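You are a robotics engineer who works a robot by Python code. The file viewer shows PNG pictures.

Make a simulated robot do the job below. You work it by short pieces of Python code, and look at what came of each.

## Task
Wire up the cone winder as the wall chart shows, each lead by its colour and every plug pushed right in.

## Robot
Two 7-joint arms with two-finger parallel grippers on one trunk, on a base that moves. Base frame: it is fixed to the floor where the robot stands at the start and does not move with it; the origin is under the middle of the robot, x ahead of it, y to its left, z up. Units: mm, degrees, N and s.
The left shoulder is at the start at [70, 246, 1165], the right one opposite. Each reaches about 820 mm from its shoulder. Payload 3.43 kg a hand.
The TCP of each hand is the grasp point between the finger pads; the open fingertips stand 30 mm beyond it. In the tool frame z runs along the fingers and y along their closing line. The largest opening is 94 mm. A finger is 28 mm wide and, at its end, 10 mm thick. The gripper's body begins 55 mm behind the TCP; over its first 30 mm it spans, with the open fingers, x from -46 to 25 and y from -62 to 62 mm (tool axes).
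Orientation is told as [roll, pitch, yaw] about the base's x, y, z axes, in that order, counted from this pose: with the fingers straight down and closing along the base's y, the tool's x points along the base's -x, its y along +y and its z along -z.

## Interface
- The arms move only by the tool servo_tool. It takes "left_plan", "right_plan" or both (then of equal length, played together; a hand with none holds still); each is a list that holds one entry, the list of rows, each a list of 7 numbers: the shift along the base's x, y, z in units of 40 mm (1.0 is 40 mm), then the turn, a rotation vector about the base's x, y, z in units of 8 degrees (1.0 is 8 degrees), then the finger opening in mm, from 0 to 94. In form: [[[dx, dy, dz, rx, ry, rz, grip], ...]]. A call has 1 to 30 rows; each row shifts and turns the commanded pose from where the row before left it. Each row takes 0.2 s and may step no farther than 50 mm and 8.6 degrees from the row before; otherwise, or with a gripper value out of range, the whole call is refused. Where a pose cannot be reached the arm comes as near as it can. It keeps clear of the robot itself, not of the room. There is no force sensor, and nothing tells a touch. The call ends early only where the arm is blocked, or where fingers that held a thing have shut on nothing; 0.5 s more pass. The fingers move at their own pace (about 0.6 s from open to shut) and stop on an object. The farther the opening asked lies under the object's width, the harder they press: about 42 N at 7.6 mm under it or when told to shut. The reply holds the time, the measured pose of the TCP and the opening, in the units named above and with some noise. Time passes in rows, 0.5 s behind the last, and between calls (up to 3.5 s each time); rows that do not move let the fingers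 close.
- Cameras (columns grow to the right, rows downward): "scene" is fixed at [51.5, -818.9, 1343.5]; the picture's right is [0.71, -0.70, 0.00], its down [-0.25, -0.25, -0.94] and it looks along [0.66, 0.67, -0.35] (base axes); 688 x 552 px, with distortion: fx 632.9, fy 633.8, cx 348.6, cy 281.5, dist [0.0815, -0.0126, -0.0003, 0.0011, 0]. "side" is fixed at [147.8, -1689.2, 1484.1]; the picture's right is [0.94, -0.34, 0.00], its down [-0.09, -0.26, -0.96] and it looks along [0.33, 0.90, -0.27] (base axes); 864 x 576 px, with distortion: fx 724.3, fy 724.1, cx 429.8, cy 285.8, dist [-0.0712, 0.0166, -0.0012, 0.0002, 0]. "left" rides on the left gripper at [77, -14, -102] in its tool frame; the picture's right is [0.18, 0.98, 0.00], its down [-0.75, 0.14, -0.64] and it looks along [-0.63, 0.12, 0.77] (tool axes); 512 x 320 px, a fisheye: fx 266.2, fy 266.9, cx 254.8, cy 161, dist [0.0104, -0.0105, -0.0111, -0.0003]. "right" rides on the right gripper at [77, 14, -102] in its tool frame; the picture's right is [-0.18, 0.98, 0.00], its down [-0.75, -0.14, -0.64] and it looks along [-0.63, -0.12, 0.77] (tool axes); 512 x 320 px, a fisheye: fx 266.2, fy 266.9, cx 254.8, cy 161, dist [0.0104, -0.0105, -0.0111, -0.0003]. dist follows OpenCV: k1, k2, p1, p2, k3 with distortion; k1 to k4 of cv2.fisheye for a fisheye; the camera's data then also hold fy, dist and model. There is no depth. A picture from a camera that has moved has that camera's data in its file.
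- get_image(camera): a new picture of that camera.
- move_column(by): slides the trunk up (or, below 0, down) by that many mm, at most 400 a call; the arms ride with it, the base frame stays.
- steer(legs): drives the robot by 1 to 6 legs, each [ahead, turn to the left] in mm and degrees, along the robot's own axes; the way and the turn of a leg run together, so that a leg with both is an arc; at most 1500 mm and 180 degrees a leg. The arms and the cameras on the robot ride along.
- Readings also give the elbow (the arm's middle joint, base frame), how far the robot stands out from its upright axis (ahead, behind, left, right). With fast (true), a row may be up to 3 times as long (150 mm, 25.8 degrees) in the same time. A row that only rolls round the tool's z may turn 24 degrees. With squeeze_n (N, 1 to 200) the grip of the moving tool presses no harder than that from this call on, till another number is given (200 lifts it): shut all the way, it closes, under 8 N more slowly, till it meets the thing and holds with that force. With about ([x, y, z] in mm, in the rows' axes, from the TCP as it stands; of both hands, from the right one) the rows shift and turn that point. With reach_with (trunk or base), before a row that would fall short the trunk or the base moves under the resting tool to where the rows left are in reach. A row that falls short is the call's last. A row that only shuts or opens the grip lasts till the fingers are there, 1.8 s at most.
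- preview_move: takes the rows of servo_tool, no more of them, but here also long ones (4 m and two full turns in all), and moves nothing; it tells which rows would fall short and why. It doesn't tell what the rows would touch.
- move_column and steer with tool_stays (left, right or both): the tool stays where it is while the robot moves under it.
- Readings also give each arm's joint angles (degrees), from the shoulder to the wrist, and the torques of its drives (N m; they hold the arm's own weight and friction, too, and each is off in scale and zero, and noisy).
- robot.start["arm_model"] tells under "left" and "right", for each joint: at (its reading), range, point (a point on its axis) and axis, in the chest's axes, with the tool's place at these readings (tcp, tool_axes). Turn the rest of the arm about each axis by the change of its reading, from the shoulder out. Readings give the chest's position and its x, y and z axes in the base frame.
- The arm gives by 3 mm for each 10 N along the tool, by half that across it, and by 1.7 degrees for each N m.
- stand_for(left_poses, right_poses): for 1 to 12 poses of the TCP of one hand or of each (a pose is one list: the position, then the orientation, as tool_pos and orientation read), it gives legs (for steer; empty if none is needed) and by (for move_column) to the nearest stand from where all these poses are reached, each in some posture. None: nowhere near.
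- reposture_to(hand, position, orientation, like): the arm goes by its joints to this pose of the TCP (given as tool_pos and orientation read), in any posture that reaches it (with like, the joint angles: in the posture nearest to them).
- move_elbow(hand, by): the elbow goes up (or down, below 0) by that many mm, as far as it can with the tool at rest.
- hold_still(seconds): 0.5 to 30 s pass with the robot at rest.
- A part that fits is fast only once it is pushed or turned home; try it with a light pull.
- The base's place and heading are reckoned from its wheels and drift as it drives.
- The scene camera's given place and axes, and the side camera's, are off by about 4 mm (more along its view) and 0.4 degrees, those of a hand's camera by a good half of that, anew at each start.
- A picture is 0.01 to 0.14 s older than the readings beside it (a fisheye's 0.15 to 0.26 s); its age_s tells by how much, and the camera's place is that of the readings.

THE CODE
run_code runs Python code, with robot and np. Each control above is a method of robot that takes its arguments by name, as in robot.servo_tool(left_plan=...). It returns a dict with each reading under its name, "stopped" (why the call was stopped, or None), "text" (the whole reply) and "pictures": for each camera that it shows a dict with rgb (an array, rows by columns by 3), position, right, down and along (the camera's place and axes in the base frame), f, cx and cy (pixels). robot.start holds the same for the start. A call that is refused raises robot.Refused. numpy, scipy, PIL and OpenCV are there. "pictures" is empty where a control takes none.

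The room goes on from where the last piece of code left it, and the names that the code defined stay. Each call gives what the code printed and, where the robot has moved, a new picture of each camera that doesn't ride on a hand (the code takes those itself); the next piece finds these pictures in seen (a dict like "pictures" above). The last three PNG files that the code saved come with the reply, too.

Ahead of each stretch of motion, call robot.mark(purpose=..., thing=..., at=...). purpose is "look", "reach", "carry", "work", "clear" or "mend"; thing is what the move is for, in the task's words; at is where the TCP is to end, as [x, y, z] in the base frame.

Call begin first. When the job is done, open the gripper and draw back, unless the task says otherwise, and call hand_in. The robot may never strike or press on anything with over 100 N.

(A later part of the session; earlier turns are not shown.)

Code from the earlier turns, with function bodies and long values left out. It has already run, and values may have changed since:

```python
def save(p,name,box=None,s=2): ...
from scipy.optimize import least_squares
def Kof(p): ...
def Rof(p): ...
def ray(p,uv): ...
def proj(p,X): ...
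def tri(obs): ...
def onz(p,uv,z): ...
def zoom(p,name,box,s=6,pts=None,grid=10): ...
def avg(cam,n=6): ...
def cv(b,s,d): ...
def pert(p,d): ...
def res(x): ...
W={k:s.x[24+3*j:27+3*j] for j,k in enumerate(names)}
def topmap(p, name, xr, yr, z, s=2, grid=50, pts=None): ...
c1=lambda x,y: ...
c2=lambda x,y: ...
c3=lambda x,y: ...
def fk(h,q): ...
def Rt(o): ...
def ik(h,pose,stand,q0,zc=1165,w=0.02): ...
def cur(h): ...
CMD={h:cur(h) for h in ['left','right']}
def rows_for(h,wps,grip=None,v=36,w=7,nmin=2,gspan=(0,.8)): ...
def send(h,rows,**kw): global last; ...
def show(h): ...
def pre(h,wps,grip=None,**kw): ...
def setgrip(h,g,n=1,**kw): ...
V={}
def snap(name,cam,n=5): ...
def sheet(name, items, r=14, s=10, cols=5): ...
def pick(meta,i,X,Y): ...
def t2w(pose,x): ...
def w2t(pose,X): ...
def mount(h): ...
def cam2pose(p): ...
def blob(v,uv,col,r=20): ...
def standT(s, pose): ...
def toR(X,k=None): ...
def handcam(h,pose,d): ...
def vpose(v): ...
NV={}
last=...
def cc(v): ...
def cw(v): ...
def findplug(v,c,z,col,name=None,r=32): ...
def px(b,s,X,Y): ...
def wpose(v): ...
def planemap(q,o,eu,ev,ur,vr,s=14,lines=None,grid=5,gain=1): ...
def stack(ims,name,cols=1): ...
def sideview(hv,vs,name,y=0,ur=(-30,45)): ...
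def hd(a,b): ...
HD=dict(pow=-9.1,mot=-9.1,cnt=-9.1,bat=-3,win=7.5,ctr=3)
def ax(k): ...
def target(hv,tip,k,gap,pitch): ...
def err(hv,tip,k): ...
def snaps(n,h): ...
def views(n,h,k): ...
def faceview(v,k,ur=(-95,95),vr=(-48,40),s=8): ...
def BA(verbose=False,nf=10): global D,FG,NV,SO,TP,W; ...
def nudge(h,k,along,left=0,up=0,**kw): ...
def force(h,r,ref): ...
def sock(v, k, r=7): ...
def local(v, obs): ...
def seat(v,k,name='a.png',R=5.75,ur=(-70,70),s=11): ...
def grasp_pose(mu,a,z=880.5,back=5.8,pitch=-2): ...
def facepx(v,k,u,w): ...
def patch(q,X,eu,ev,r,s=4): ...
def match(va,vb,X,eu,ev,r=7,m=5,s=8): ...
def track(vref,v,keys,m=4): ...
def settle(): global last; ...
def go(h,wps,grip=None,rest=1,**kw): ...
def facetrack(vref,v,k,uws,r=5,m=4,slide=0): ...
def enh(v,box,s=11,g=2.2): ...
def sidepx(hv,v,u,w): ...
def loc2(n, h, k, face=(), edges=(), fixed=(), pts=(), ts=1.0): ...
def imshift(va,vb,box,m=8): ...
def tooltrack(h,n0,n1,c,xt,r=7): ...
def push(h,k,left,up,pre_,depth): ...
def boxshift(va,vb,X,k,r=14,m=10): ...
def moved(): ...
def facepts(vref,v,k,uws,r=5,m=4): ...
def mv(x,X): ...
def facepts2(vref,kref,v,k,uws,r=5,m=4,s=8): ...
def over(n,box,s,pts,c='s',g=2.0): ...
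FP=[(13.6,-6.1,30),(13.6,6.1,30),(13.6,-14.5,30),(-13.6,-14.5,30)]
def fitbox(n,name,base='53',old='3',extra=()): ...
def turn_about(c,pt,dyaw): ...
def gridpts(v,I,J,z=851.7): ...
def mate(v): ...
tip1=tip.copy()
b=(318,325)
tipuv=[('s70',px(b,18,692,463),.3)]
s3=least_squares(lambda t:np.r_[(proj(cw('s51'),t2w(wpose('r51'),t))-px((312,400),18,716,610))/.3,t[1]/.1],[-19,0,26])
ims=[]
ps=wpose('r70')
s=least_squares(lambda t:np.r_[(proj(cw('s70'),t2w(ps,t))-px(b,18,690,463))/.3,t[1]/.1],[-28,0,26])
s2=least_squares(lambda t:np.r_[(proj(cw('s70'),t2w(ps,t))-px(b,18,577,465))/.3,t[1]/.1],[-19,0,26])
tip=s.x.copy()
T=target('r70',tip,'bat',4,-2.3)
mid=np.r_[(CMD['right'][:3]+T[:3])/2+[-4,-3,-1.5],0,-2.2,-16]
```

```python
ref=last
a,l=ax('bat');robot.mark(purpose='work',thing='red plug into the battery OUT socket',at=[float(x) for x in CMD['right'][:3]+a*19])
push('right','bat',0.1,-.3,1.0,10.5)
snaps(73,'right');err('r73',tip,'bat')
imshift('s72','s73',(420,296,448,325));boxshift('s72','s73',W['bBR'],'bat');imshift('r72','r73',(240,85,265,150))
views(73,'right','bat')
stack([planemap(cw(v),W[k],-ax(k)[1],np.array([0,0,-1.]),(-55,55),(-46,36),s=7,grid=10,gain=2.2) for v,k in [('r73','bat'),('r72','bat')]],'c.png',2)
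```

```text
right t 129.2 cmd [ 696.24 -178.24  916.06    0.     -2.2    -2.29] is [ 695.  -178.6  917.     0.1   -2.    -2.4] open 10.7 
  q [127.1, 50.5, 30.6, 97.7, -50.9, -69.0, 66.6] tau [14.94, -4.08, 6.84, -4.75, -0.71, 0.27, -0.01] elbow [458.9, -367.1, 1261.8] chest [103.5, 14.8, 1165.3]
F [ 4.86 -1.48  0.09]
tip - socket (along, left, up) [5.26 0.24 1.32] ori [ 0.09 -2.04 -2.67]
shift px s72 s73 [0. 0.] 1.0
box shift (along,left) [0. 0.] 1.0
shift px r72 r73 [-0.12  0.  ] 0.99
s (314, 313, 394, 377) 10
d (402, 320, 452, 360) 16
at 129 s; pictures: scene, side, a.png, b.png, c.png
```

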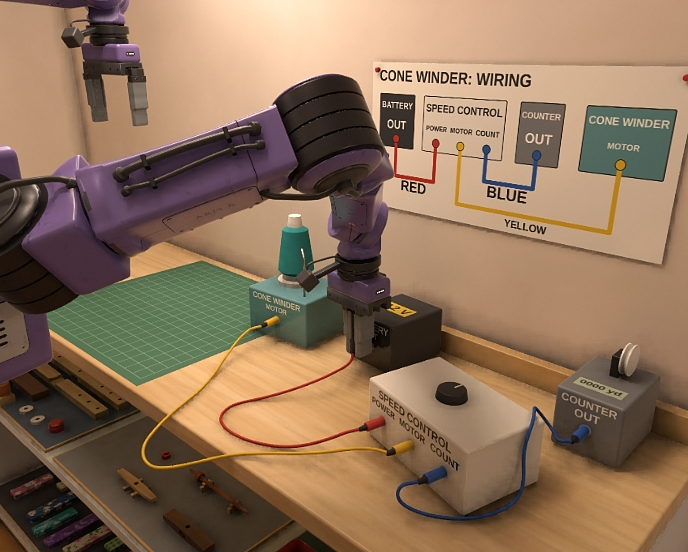

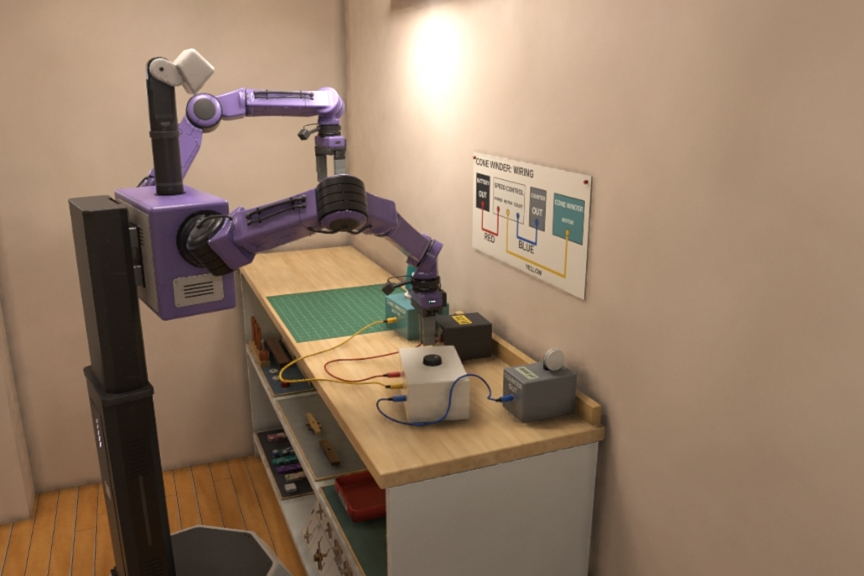

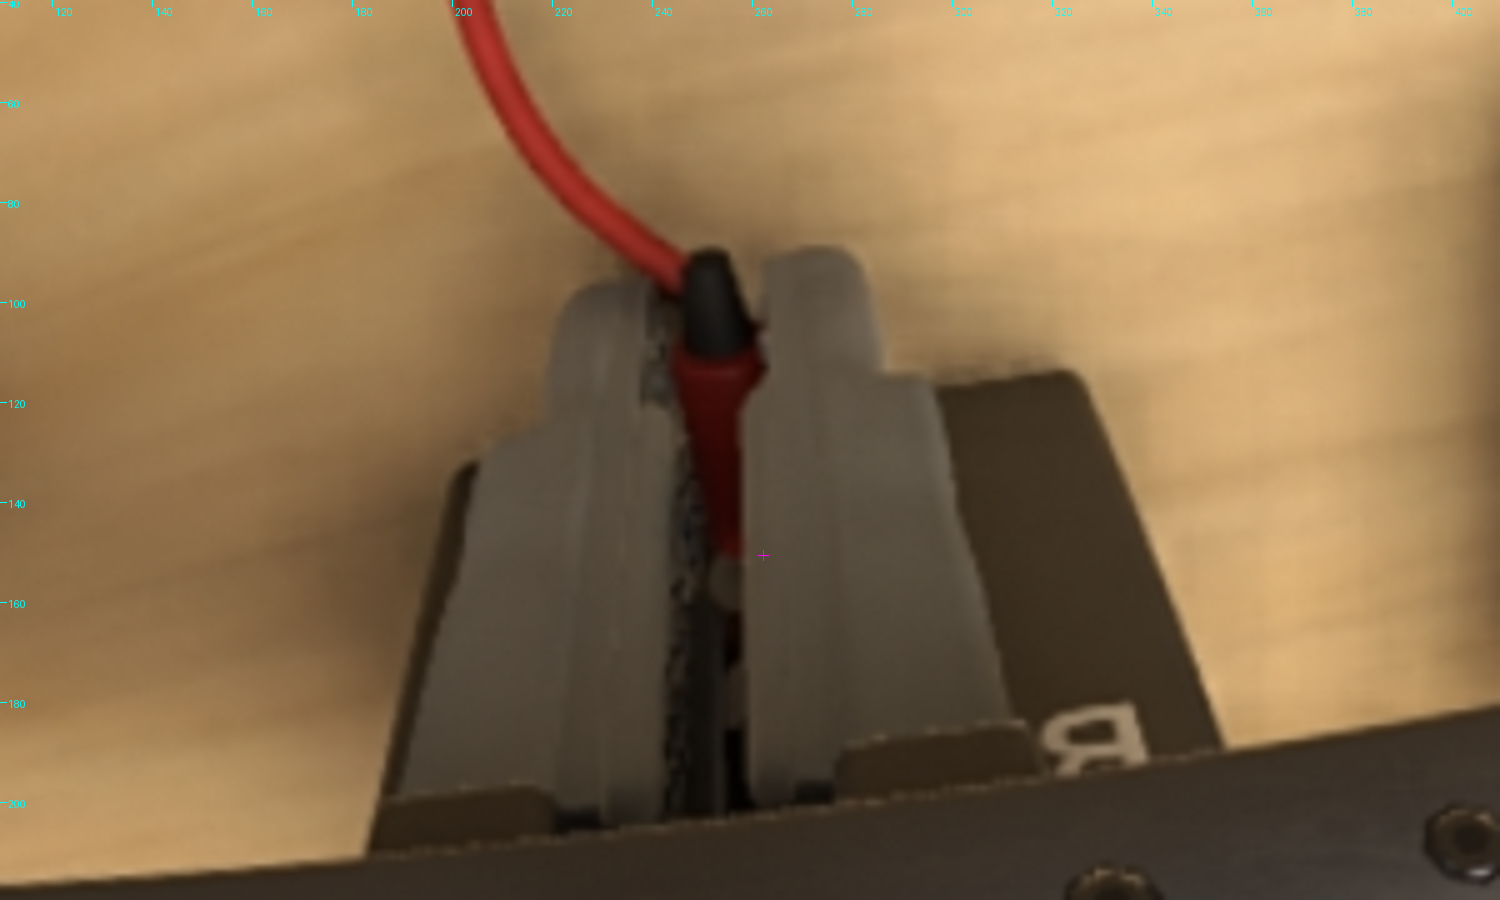

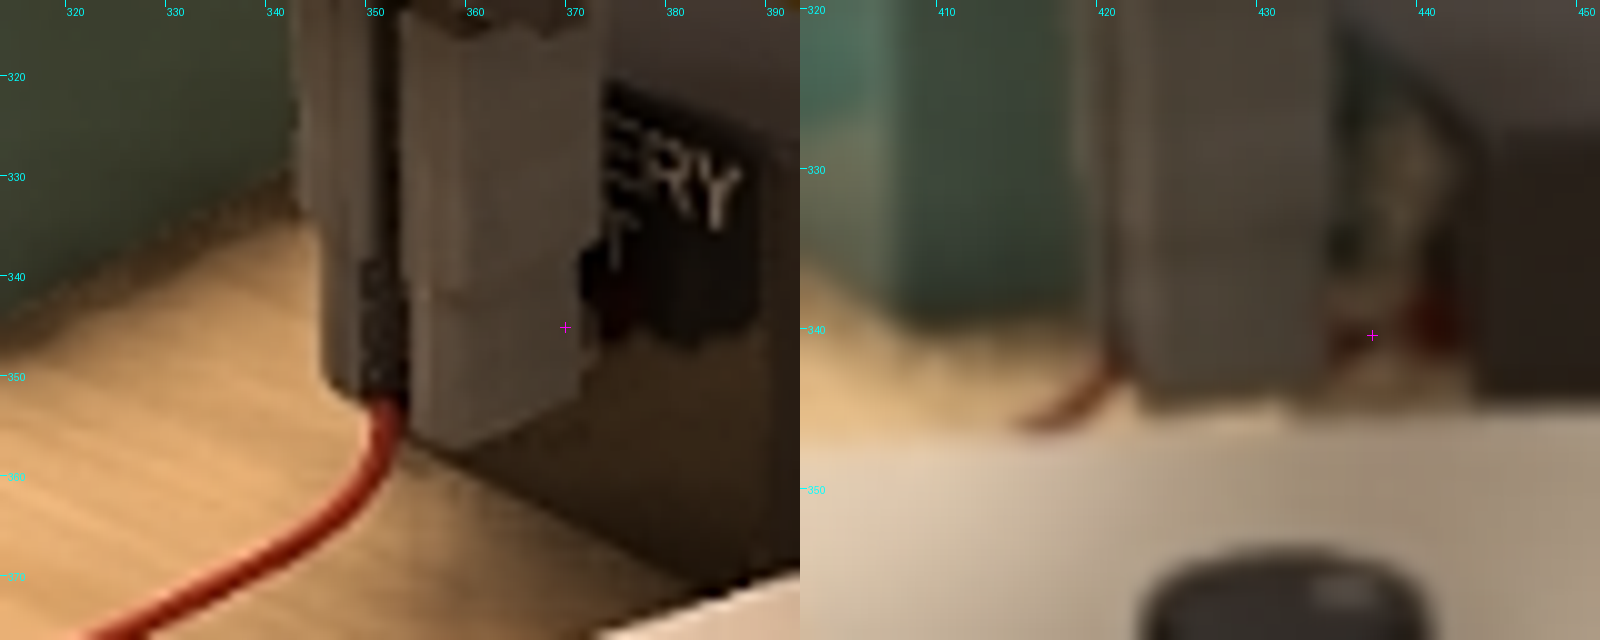

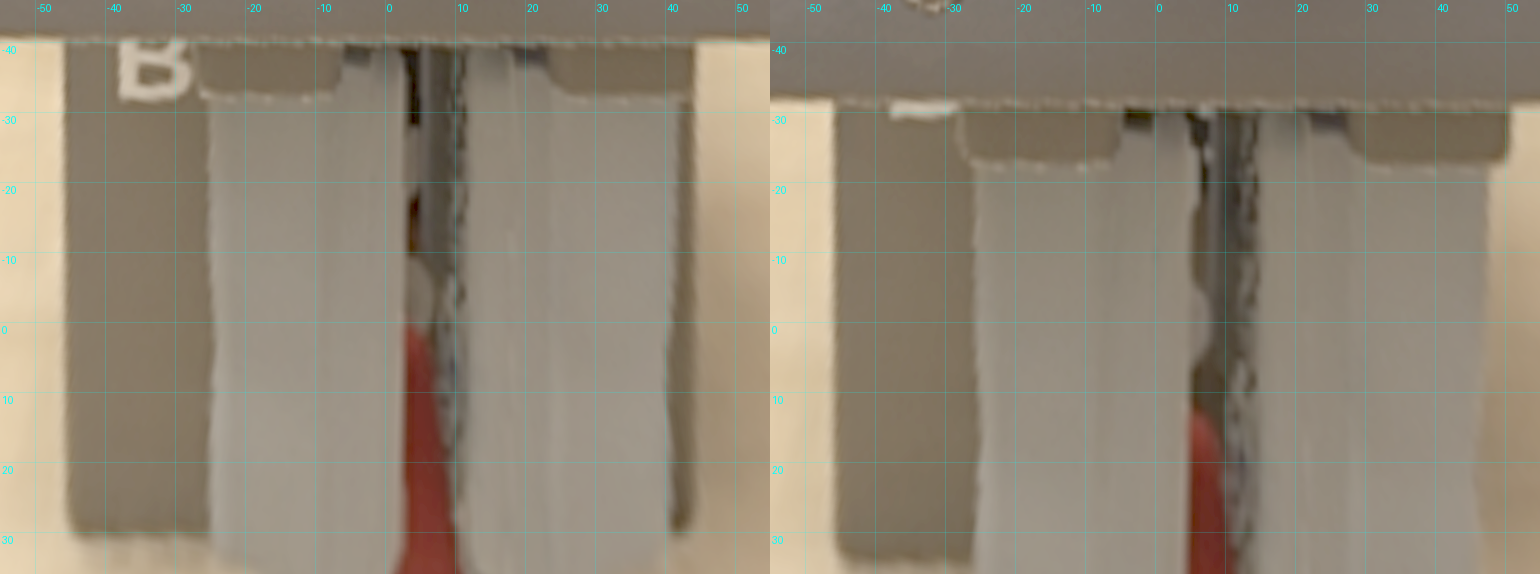

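```python
nudge('right','bat',10,0.2,-.6,v=4,rest=3);print('F',force('right',last,ref))
snaps(74,'right');err('r74',tip,'bat')
imshift('s72','s74',(420,296,448,325));d=boxshift('s72','s74',W['bBR'],'bat');imshift('r72','r74',(240,85,265,150))
views(74,'right','bat')
def fv(v,k): return planemap(cw(v),W[k],-ax(k)[1],np.array([0,0,-1.]),(-55,55),(-50,36),s=7,grid=10,gain=2.2)
W['bat2']=W['bat']+d[0]*ax('bat')[0]+d[1]*ax('bat')[1];HD['bat2']=HD['bat'];NV['r74']=NV['r72']
stack([fv('r74','bat2'),fv('r73','bat')],'c.png',2)
```

```text
right t 130.8 cmd [ 706.24 -178.51  915.46    0.     -2.2    -2.29] is [ 701.1 -177.5  917.1   -0.1   -1.6   -2.3] open 10.7 
  q [125.5, 49.1, 31.2, 95.0, -49.2, -69.4, 65.1] tau [17.09, -3.89, 8.34, -8.64, -1.94, 1.44, -0.02] elbow [462.3, -361.0, 1261.2] chest [101.0, 13.8, 1164.4]
F [16.45 -0.38 -1.92]
tip - socket (along, left, up) [11.41  0.35  1.22] ori [-0.13 -1.67 -2.61]
shift px s72 s74 [0. 0.] 1.0
box shift (along,left) [0. 0.] 1.0
shift px r72 r74 [ 0.   -0.12] 0.98
s (314, 313, 394, 377) 10
d (402, 320, 452, 360) 16
at 131 s; pictures: scene, side, a.png, b.png, c.png
```

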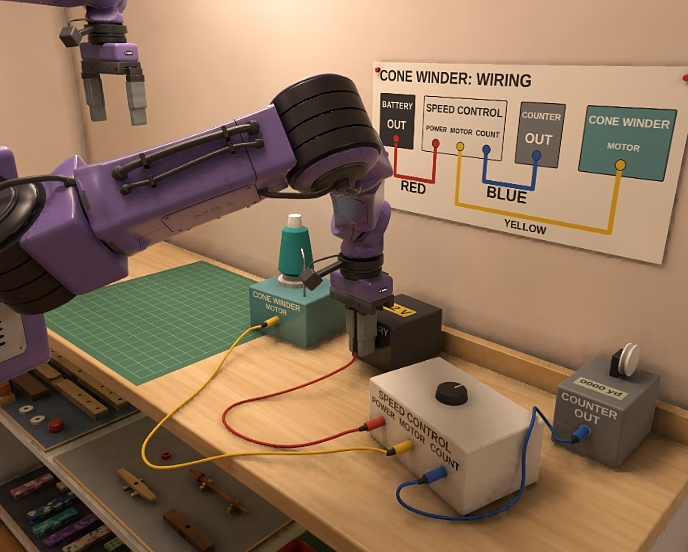

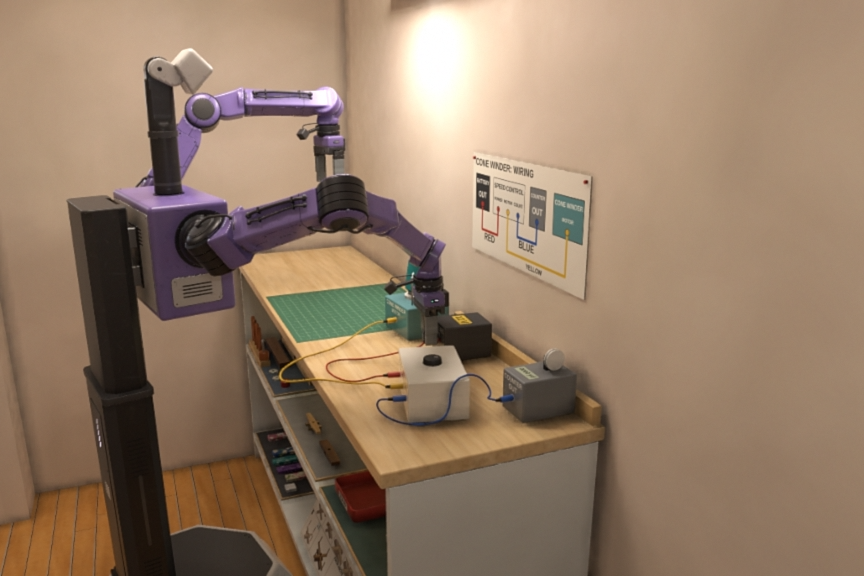

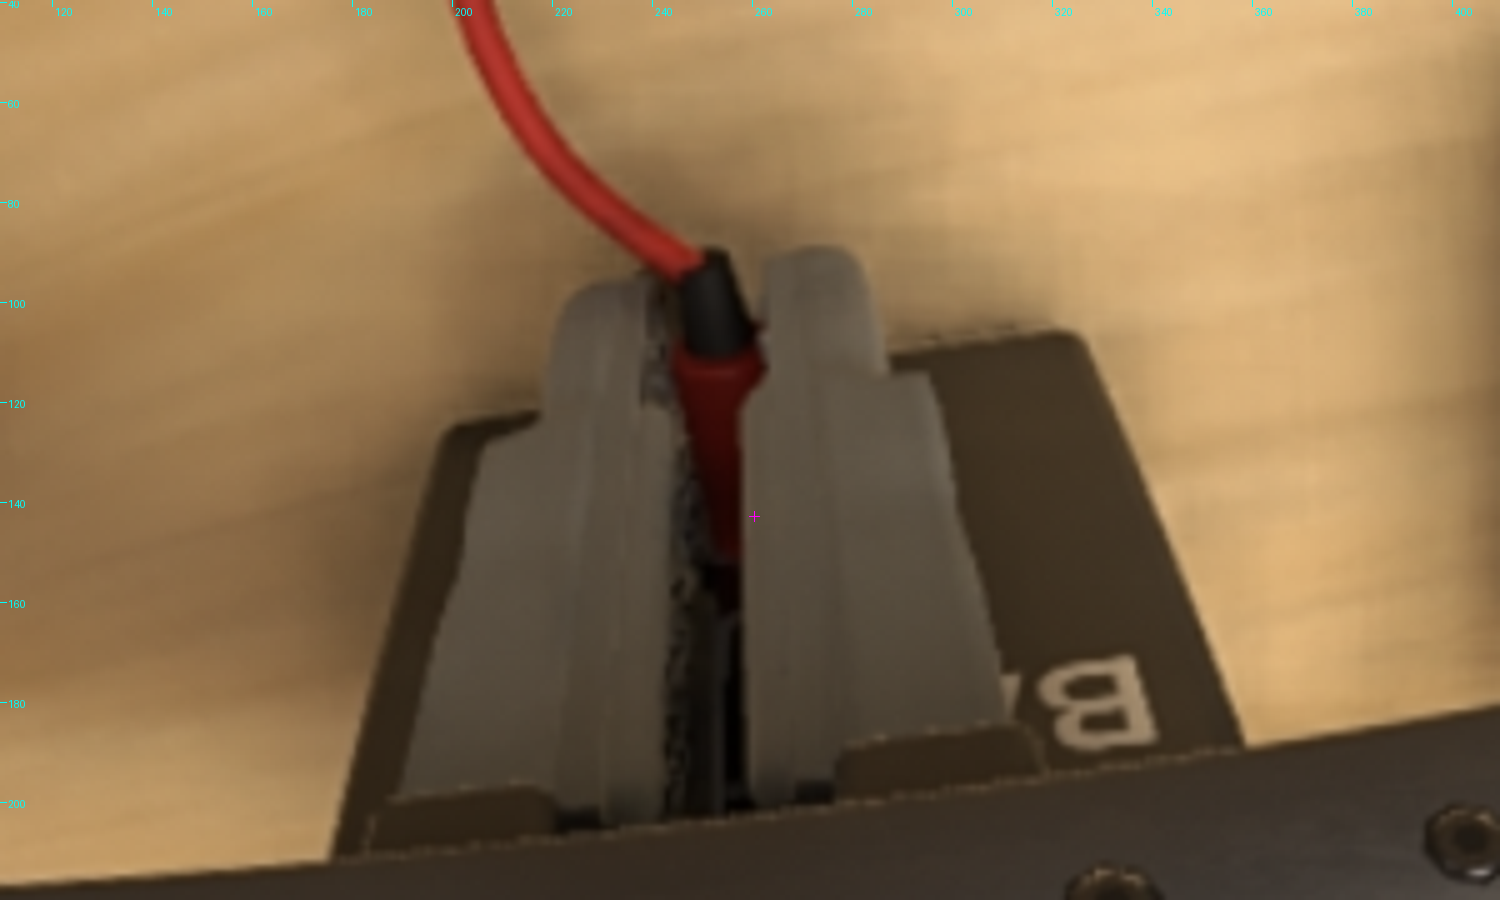

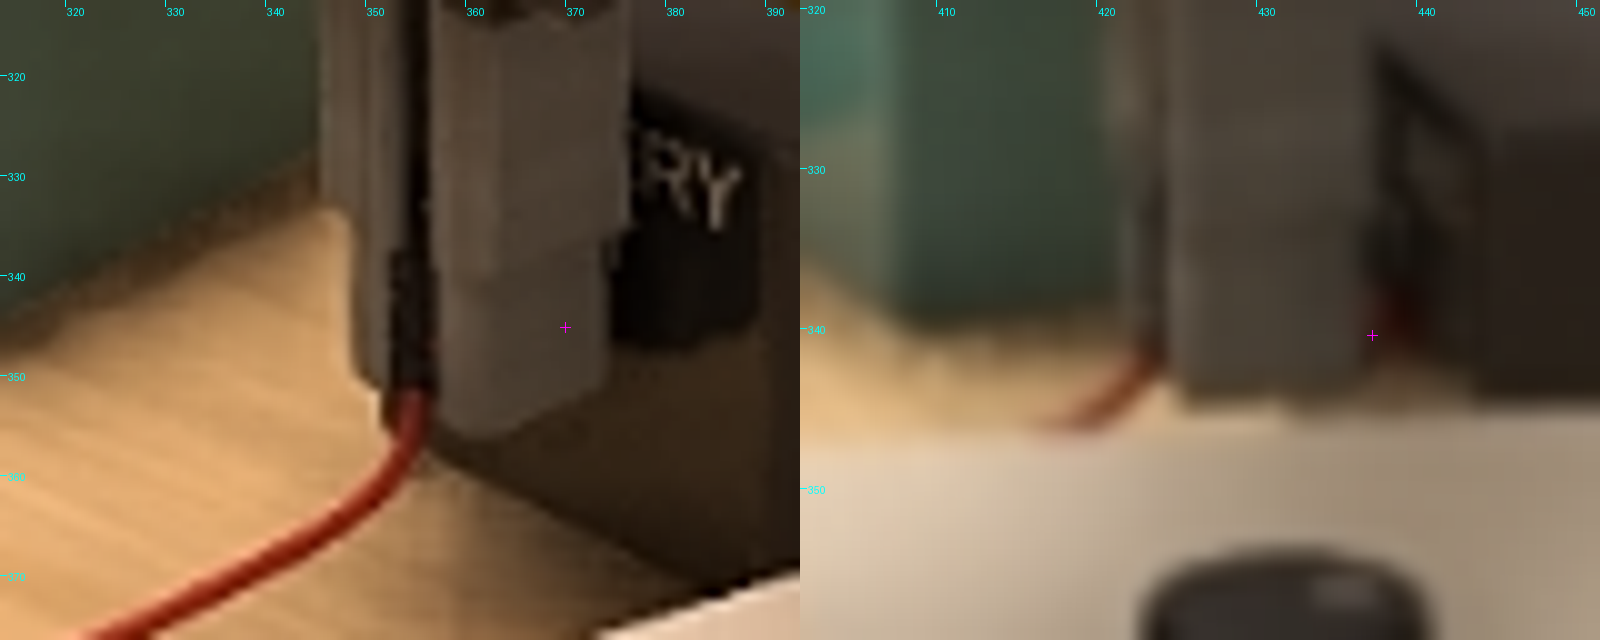

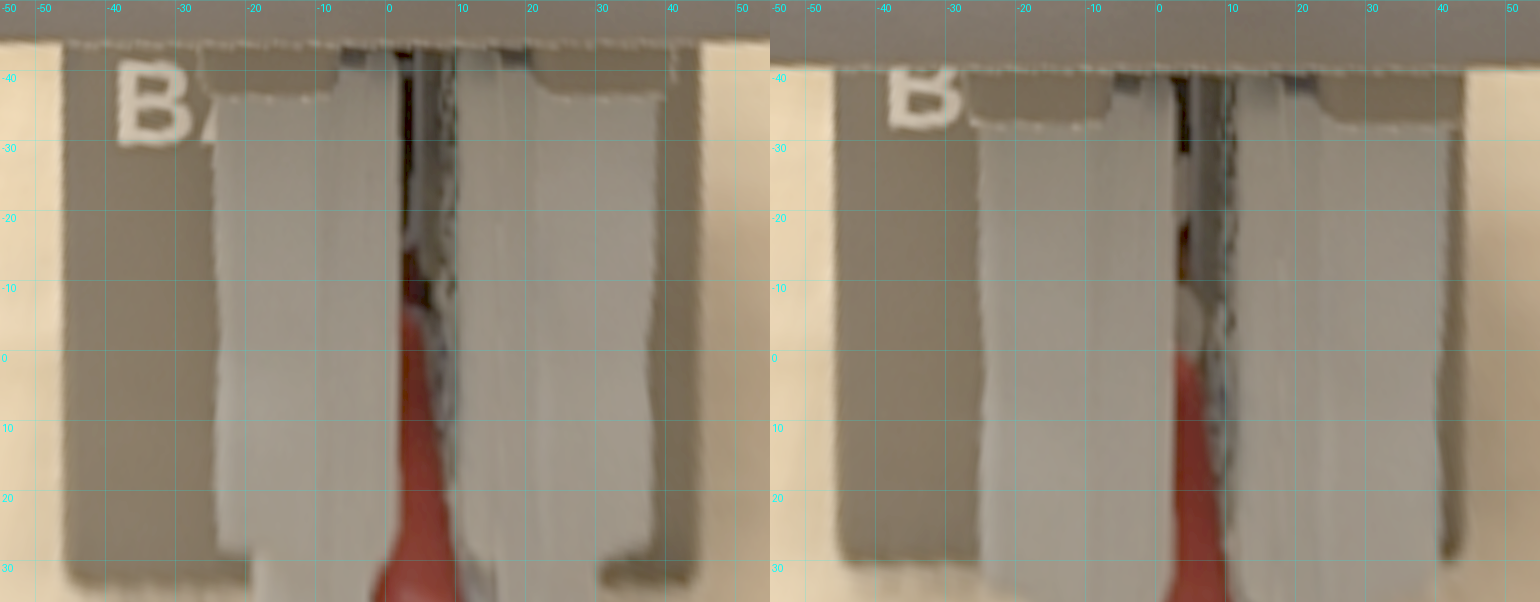

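```python
a,l=ax('bat');robot.mark(purpose='work',thing='light pull on the red plug in the battery',at=[float(x) for x in CMD['right'][:3]-7.4*a+[0,0,.8]])
nudge('right','bat',-7.4,0,.8,v=4,rest=2);print('F',force('right',last,ref))
snaps(75,'right');err('r75',tip,'bat');NV['r75']=NV['r72']
imshift('s72','s75',(420,296,448,325));imshift('r74','r75',(240,85,265,150));imshift('r74','r75',(314,166,345,191));imshift('r74','r75',(305,100,335,125))
stack([fv('r75','bat'),fv('r74','bat')],'c.png',2)
```

```text
right t 132.1 cmd [ 698.84 -178.17  916.26    0.     -2.2    -2.29] is [ 700.8 -177.5  916.8   -0.1   -2.3   -2.4] open 10.7 
  q [126.9, 49.7, 30.4, 96.7, -50.7, -68.6, 66.1] tau [13.51, -3.97, 7.09, -3.1, -0.06, 0.13, -0.04] elbow [462.7, -364.0, 1263.4] chest [104.9, 13.1, 1163.3]
F [ 0.97 -0.2   0.15]
tip - socket (along, left, up) [11.24  1.31  1.32] ori [-0.07 -2.34 -2.64]
shift px s72 s75 [0. 0.] 1.0
shift px r74 r75 [0. 0.] 1.0
shift px r74 r75 [0.   0.62] 0.98
shift px r74 r75 [-0.12 -0.5 ] 1.0
at 132 s; pictures: scene, side, c.png
```

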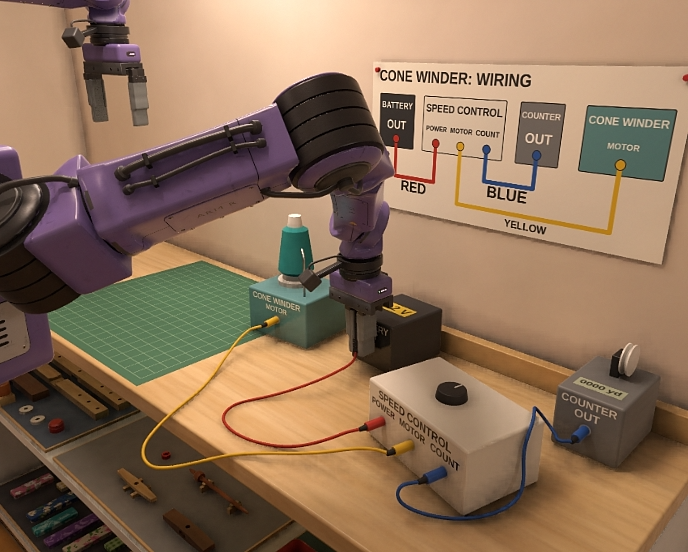

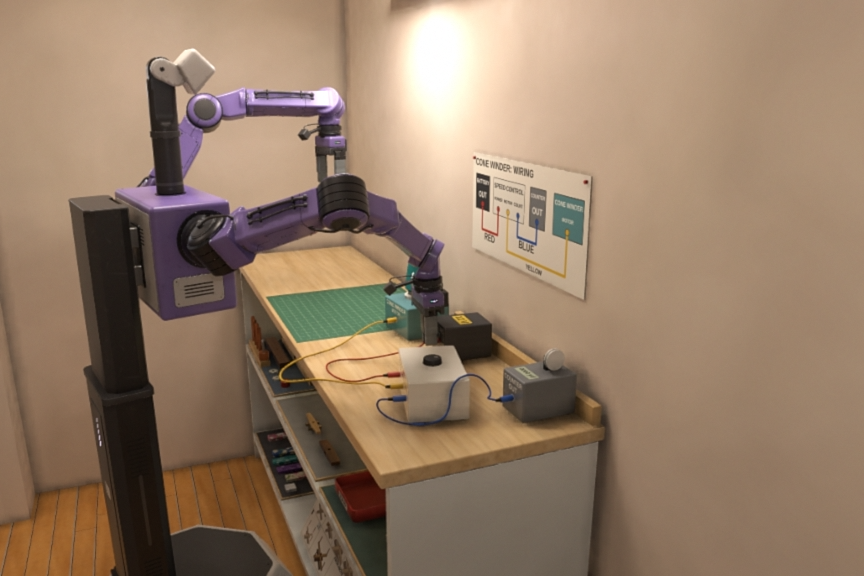

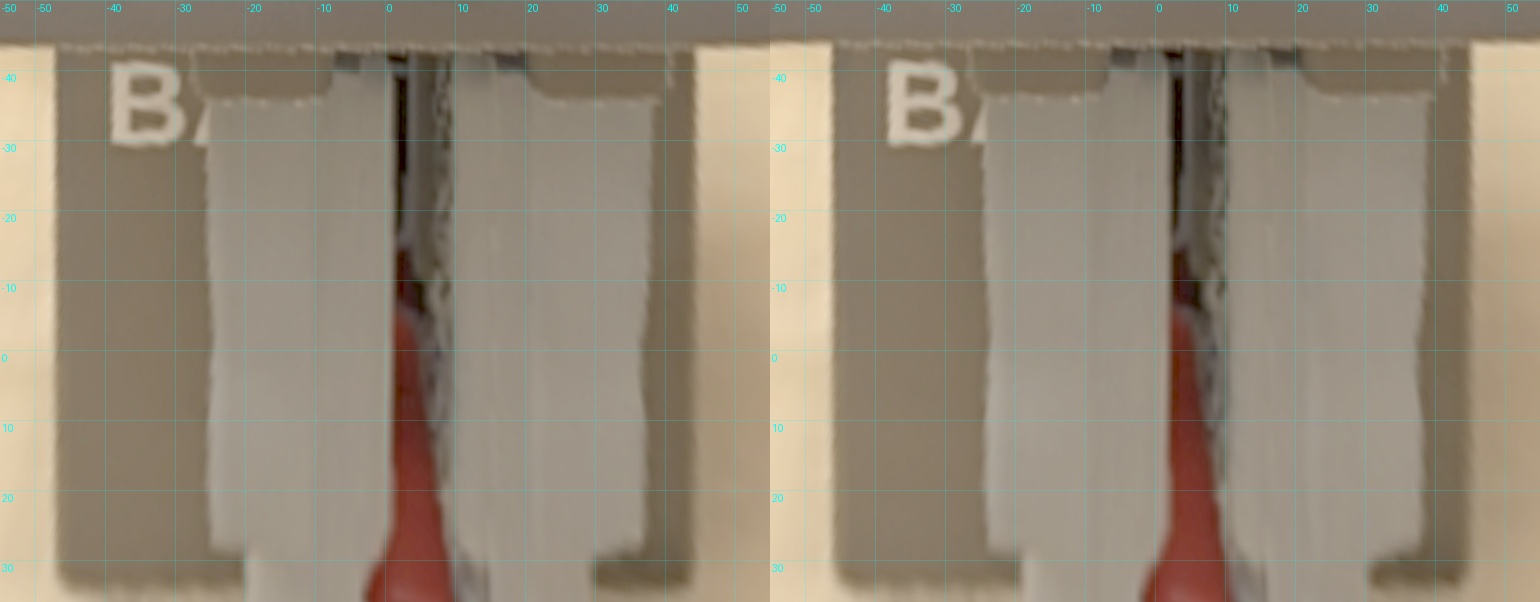

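```python
nudge('right','bat',-1.5,0,.1,v=4,rest=2);print('F',force('right',last,ref))
snaps(76,'right');err('r76',tip,'bat');NV['r76']=NV['r72']
d0=imshift('r74','r76',(240,85,265,150));d1=imshift('r74','r76',(314,166,345,191));d2=imshift('r74','r76',(305,100,335,125))
slip=(d1[1]+d2[1])/2-d0[1];print('slip px',slip)
if abs(slip)<.4:
    robot.mark(purpose='clear',thing='red plug in the battery',at=[float(x) for x in CMD['right'][:3]])
    setgrip('right',30,2);snaps(77,'right');NV['r77']=NV['r72'];seat('r77','bat','a.png',ur=(-50,50))
stack([fv('r76','bat'),fv('r74','bat')],'c.png',2)
```

```text
right t 133.0 cmd [ 697.35 -178.1   916.36    0.     -2.2    -2.29] is [ 700.7 -177.5  916.7    0.1   -2.6   -2.4] open 10.7 
  q [127.1, 49.9, 30.2, 97.1, -51.1, -68.3, 66.3] tau [12.66, -3.76, 6.22, -1.57, 0.34, -0.27, -0.01] elbow [461.0, -363.3, 1264.5] chest [105.3, 13.1, 1163.3]
F [-3.   -0.79  0.23]
tip - socket (along, left, up) [11.32  1.36  1.44] ori [ 0.05 -2.64 -2.67]
shift px r74 r76 [0. 0.] 1.0
shift px r74 r76 [0.   0.75] 0.98
shift px r74 r76 [-0.12 -0.75] 1.0
slip px 0.0
right t 133.8 cmd [ 697.35 -178.1   916.36    0.     -2.2    -2.29] is [ 697.9 -179.6  916.2   -0.4   -2.1   -2.4] open 30.4 
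  q [127.2, 49.6, 30.1, 97.1, -50.7, -68.7, 66.5] tau [13.57, -4.4, 6.8, -3.07, 0.09, -0.03, -0.05] elbow [461.8, -363.9, 1267.1] chest [105.0, 13.1, 1163.3]
at 134 s; pictures: scene, side, a.png, c.png
```

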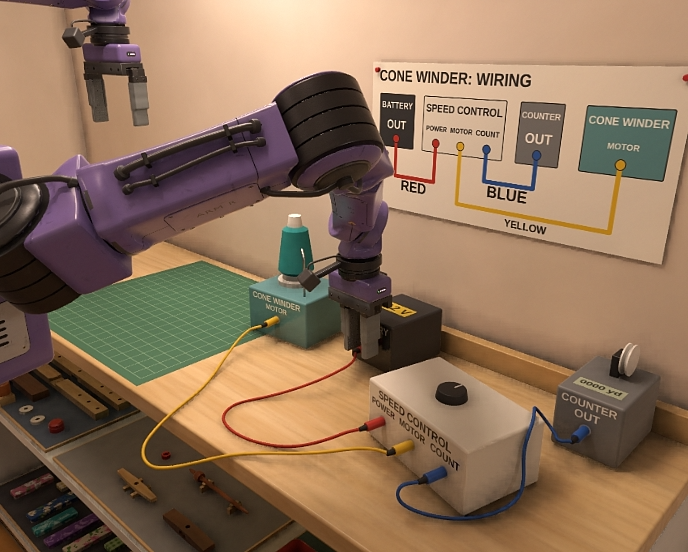

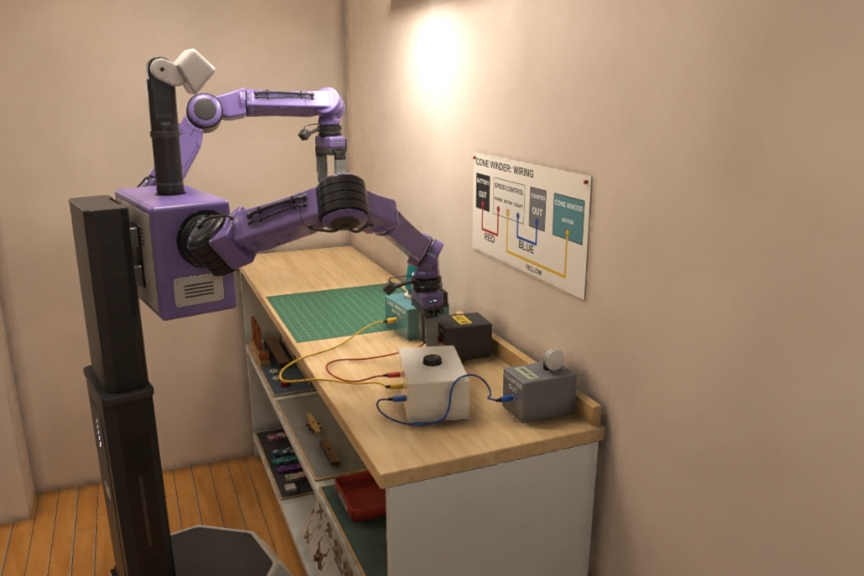

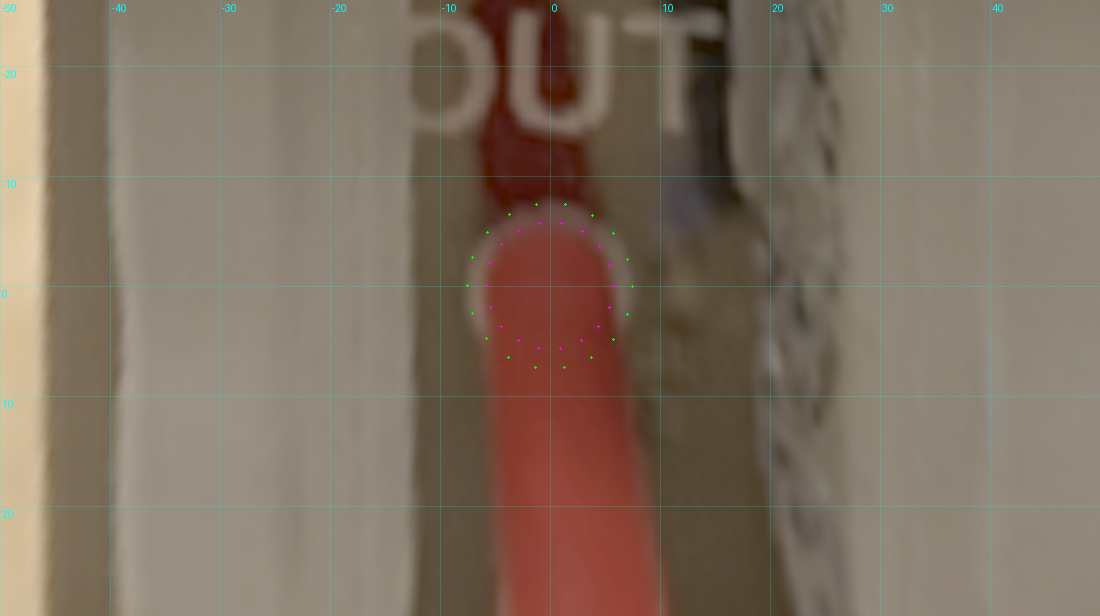

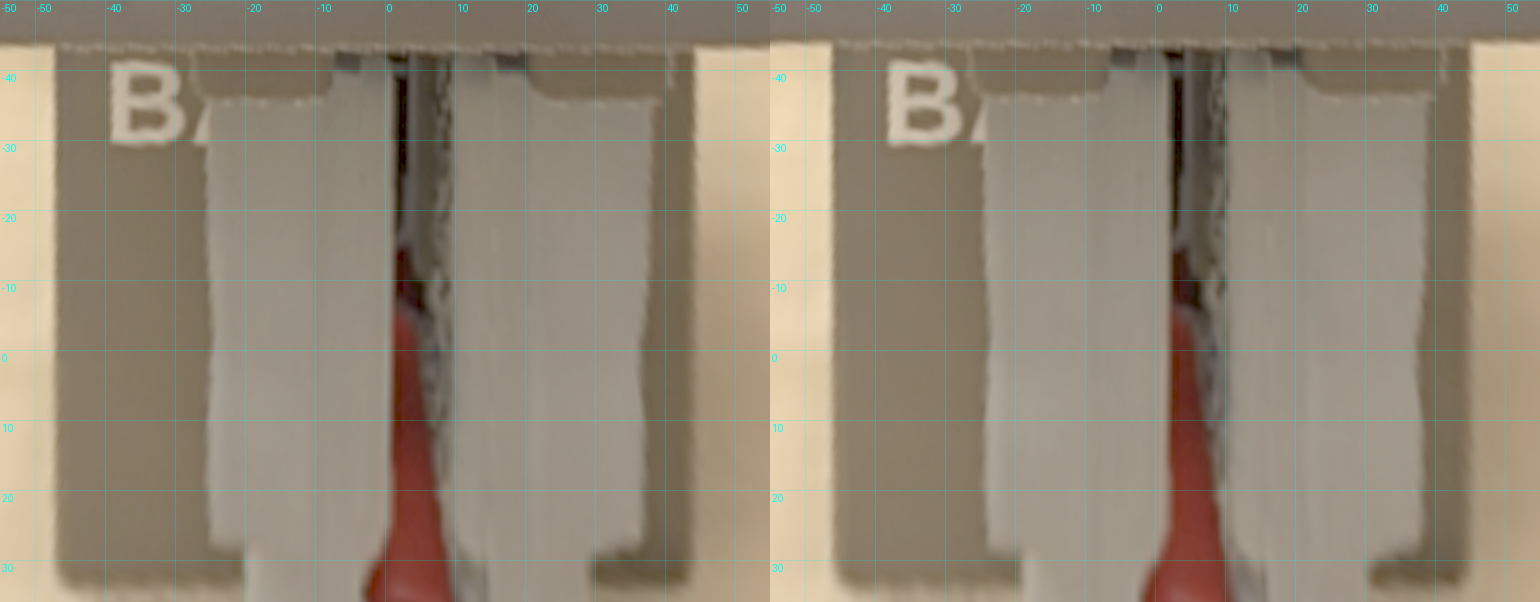

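```python
c=CMD['right']
wp=[c+[-4,0,22,0,0,0],c+[-30,0,80,0,0,0],np.r_[540,-190,1110,0,-2,0]]
pre('right',wp,94)
robot.mark(purpose='clear',thing='wired cone winder',at=[540.,-190.,1110.])
go('right',wp,94,rest=2,gspan=(.25,.9))
snaps(78,'right')
zoom(cw('r78'),'a.png',(0,0,512,320),3)
ims=[]
for u,v in [(270,322),(365,348),(375,424),(401,449),(434,476),(580,434)]:
    ims.append(enh('s78',(u-26,v-24,u+26,v+18),10,1.4))
stack(ims,'b.png',3)
stack([enh('s0',(230,190,688,552),2,1.1),enh('s78',(230,190,688,552),2,1.1)],'c.png',2)
# have the plugs moved relative to their boxes since they were let go?
print('winder');imshift('s26','s78',(263,313,282,329));imshift('s59','s78',(263,313,282,329));imshift('s59','s78',(250,288,300,314))
print('counter');imshift('s41','s78',(570,422,596,445));imshift('s41','s78',(560,390,620,424))
print('speed');imshift('s62','s78',(364,414,388,433));imshift('s62','s78',(392,438,416,458));imshift('s62','s78',(423,464,449,488))
print('speed, since before the box turned');imshift('s48','s78',(392,440,416,460));imshift('s48','s78',(396,418,428,441));imshift('s48','s78',(432,466,451,486));imshift('s48','s78',(430,446,464,470))
```

```text
10 every row is in reach
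right t 136.5 cmd [ 540. -190. 1110.    0.   -2.    0.] is [ 542.6 -191.8 1110.1   -0.1   -2.3    0.1] open 91.8 
  q [167.6, 77.9, 34.7, 128.7, -27.1, -121.5, 102.0] tau [6.67, -7.92, 6.95, -2.81, 0.04, 0.08, -0.06] elbow [351.1, -464.3, 1231.9] chest [104.8, 13.1, 1163.3]
winder
shift px s26 s78 [0. 0.] 1.0
shift px s59 s78 [0. 0.] 1.0
shift px s59 s78 [0. 0.] 1.0
counter
shift px s41 s78 [0. 0.] 1.0
shift px s41 s78 [0. 0.] 1.0
speed
shift px s62 s78 [0. 0.] 0.98
shift px s62 s78 [ 0.   -0.12] 0.96
shift px s62 s78 [ 0.12 -0.12] 0.97
speed, since before the box turned
shift px s48 s78 [ 1.12 -3.88] 0.96
shift px s48 s78 [ 1.38 -3.38] 0.78
shift px s48 s78 [-1.25 -3.38] 0.96
shift px s48 s78 [-1.   -2.75] 0.81
at 137 s; pictures: scene, side, a.png, b.png, c.png
```

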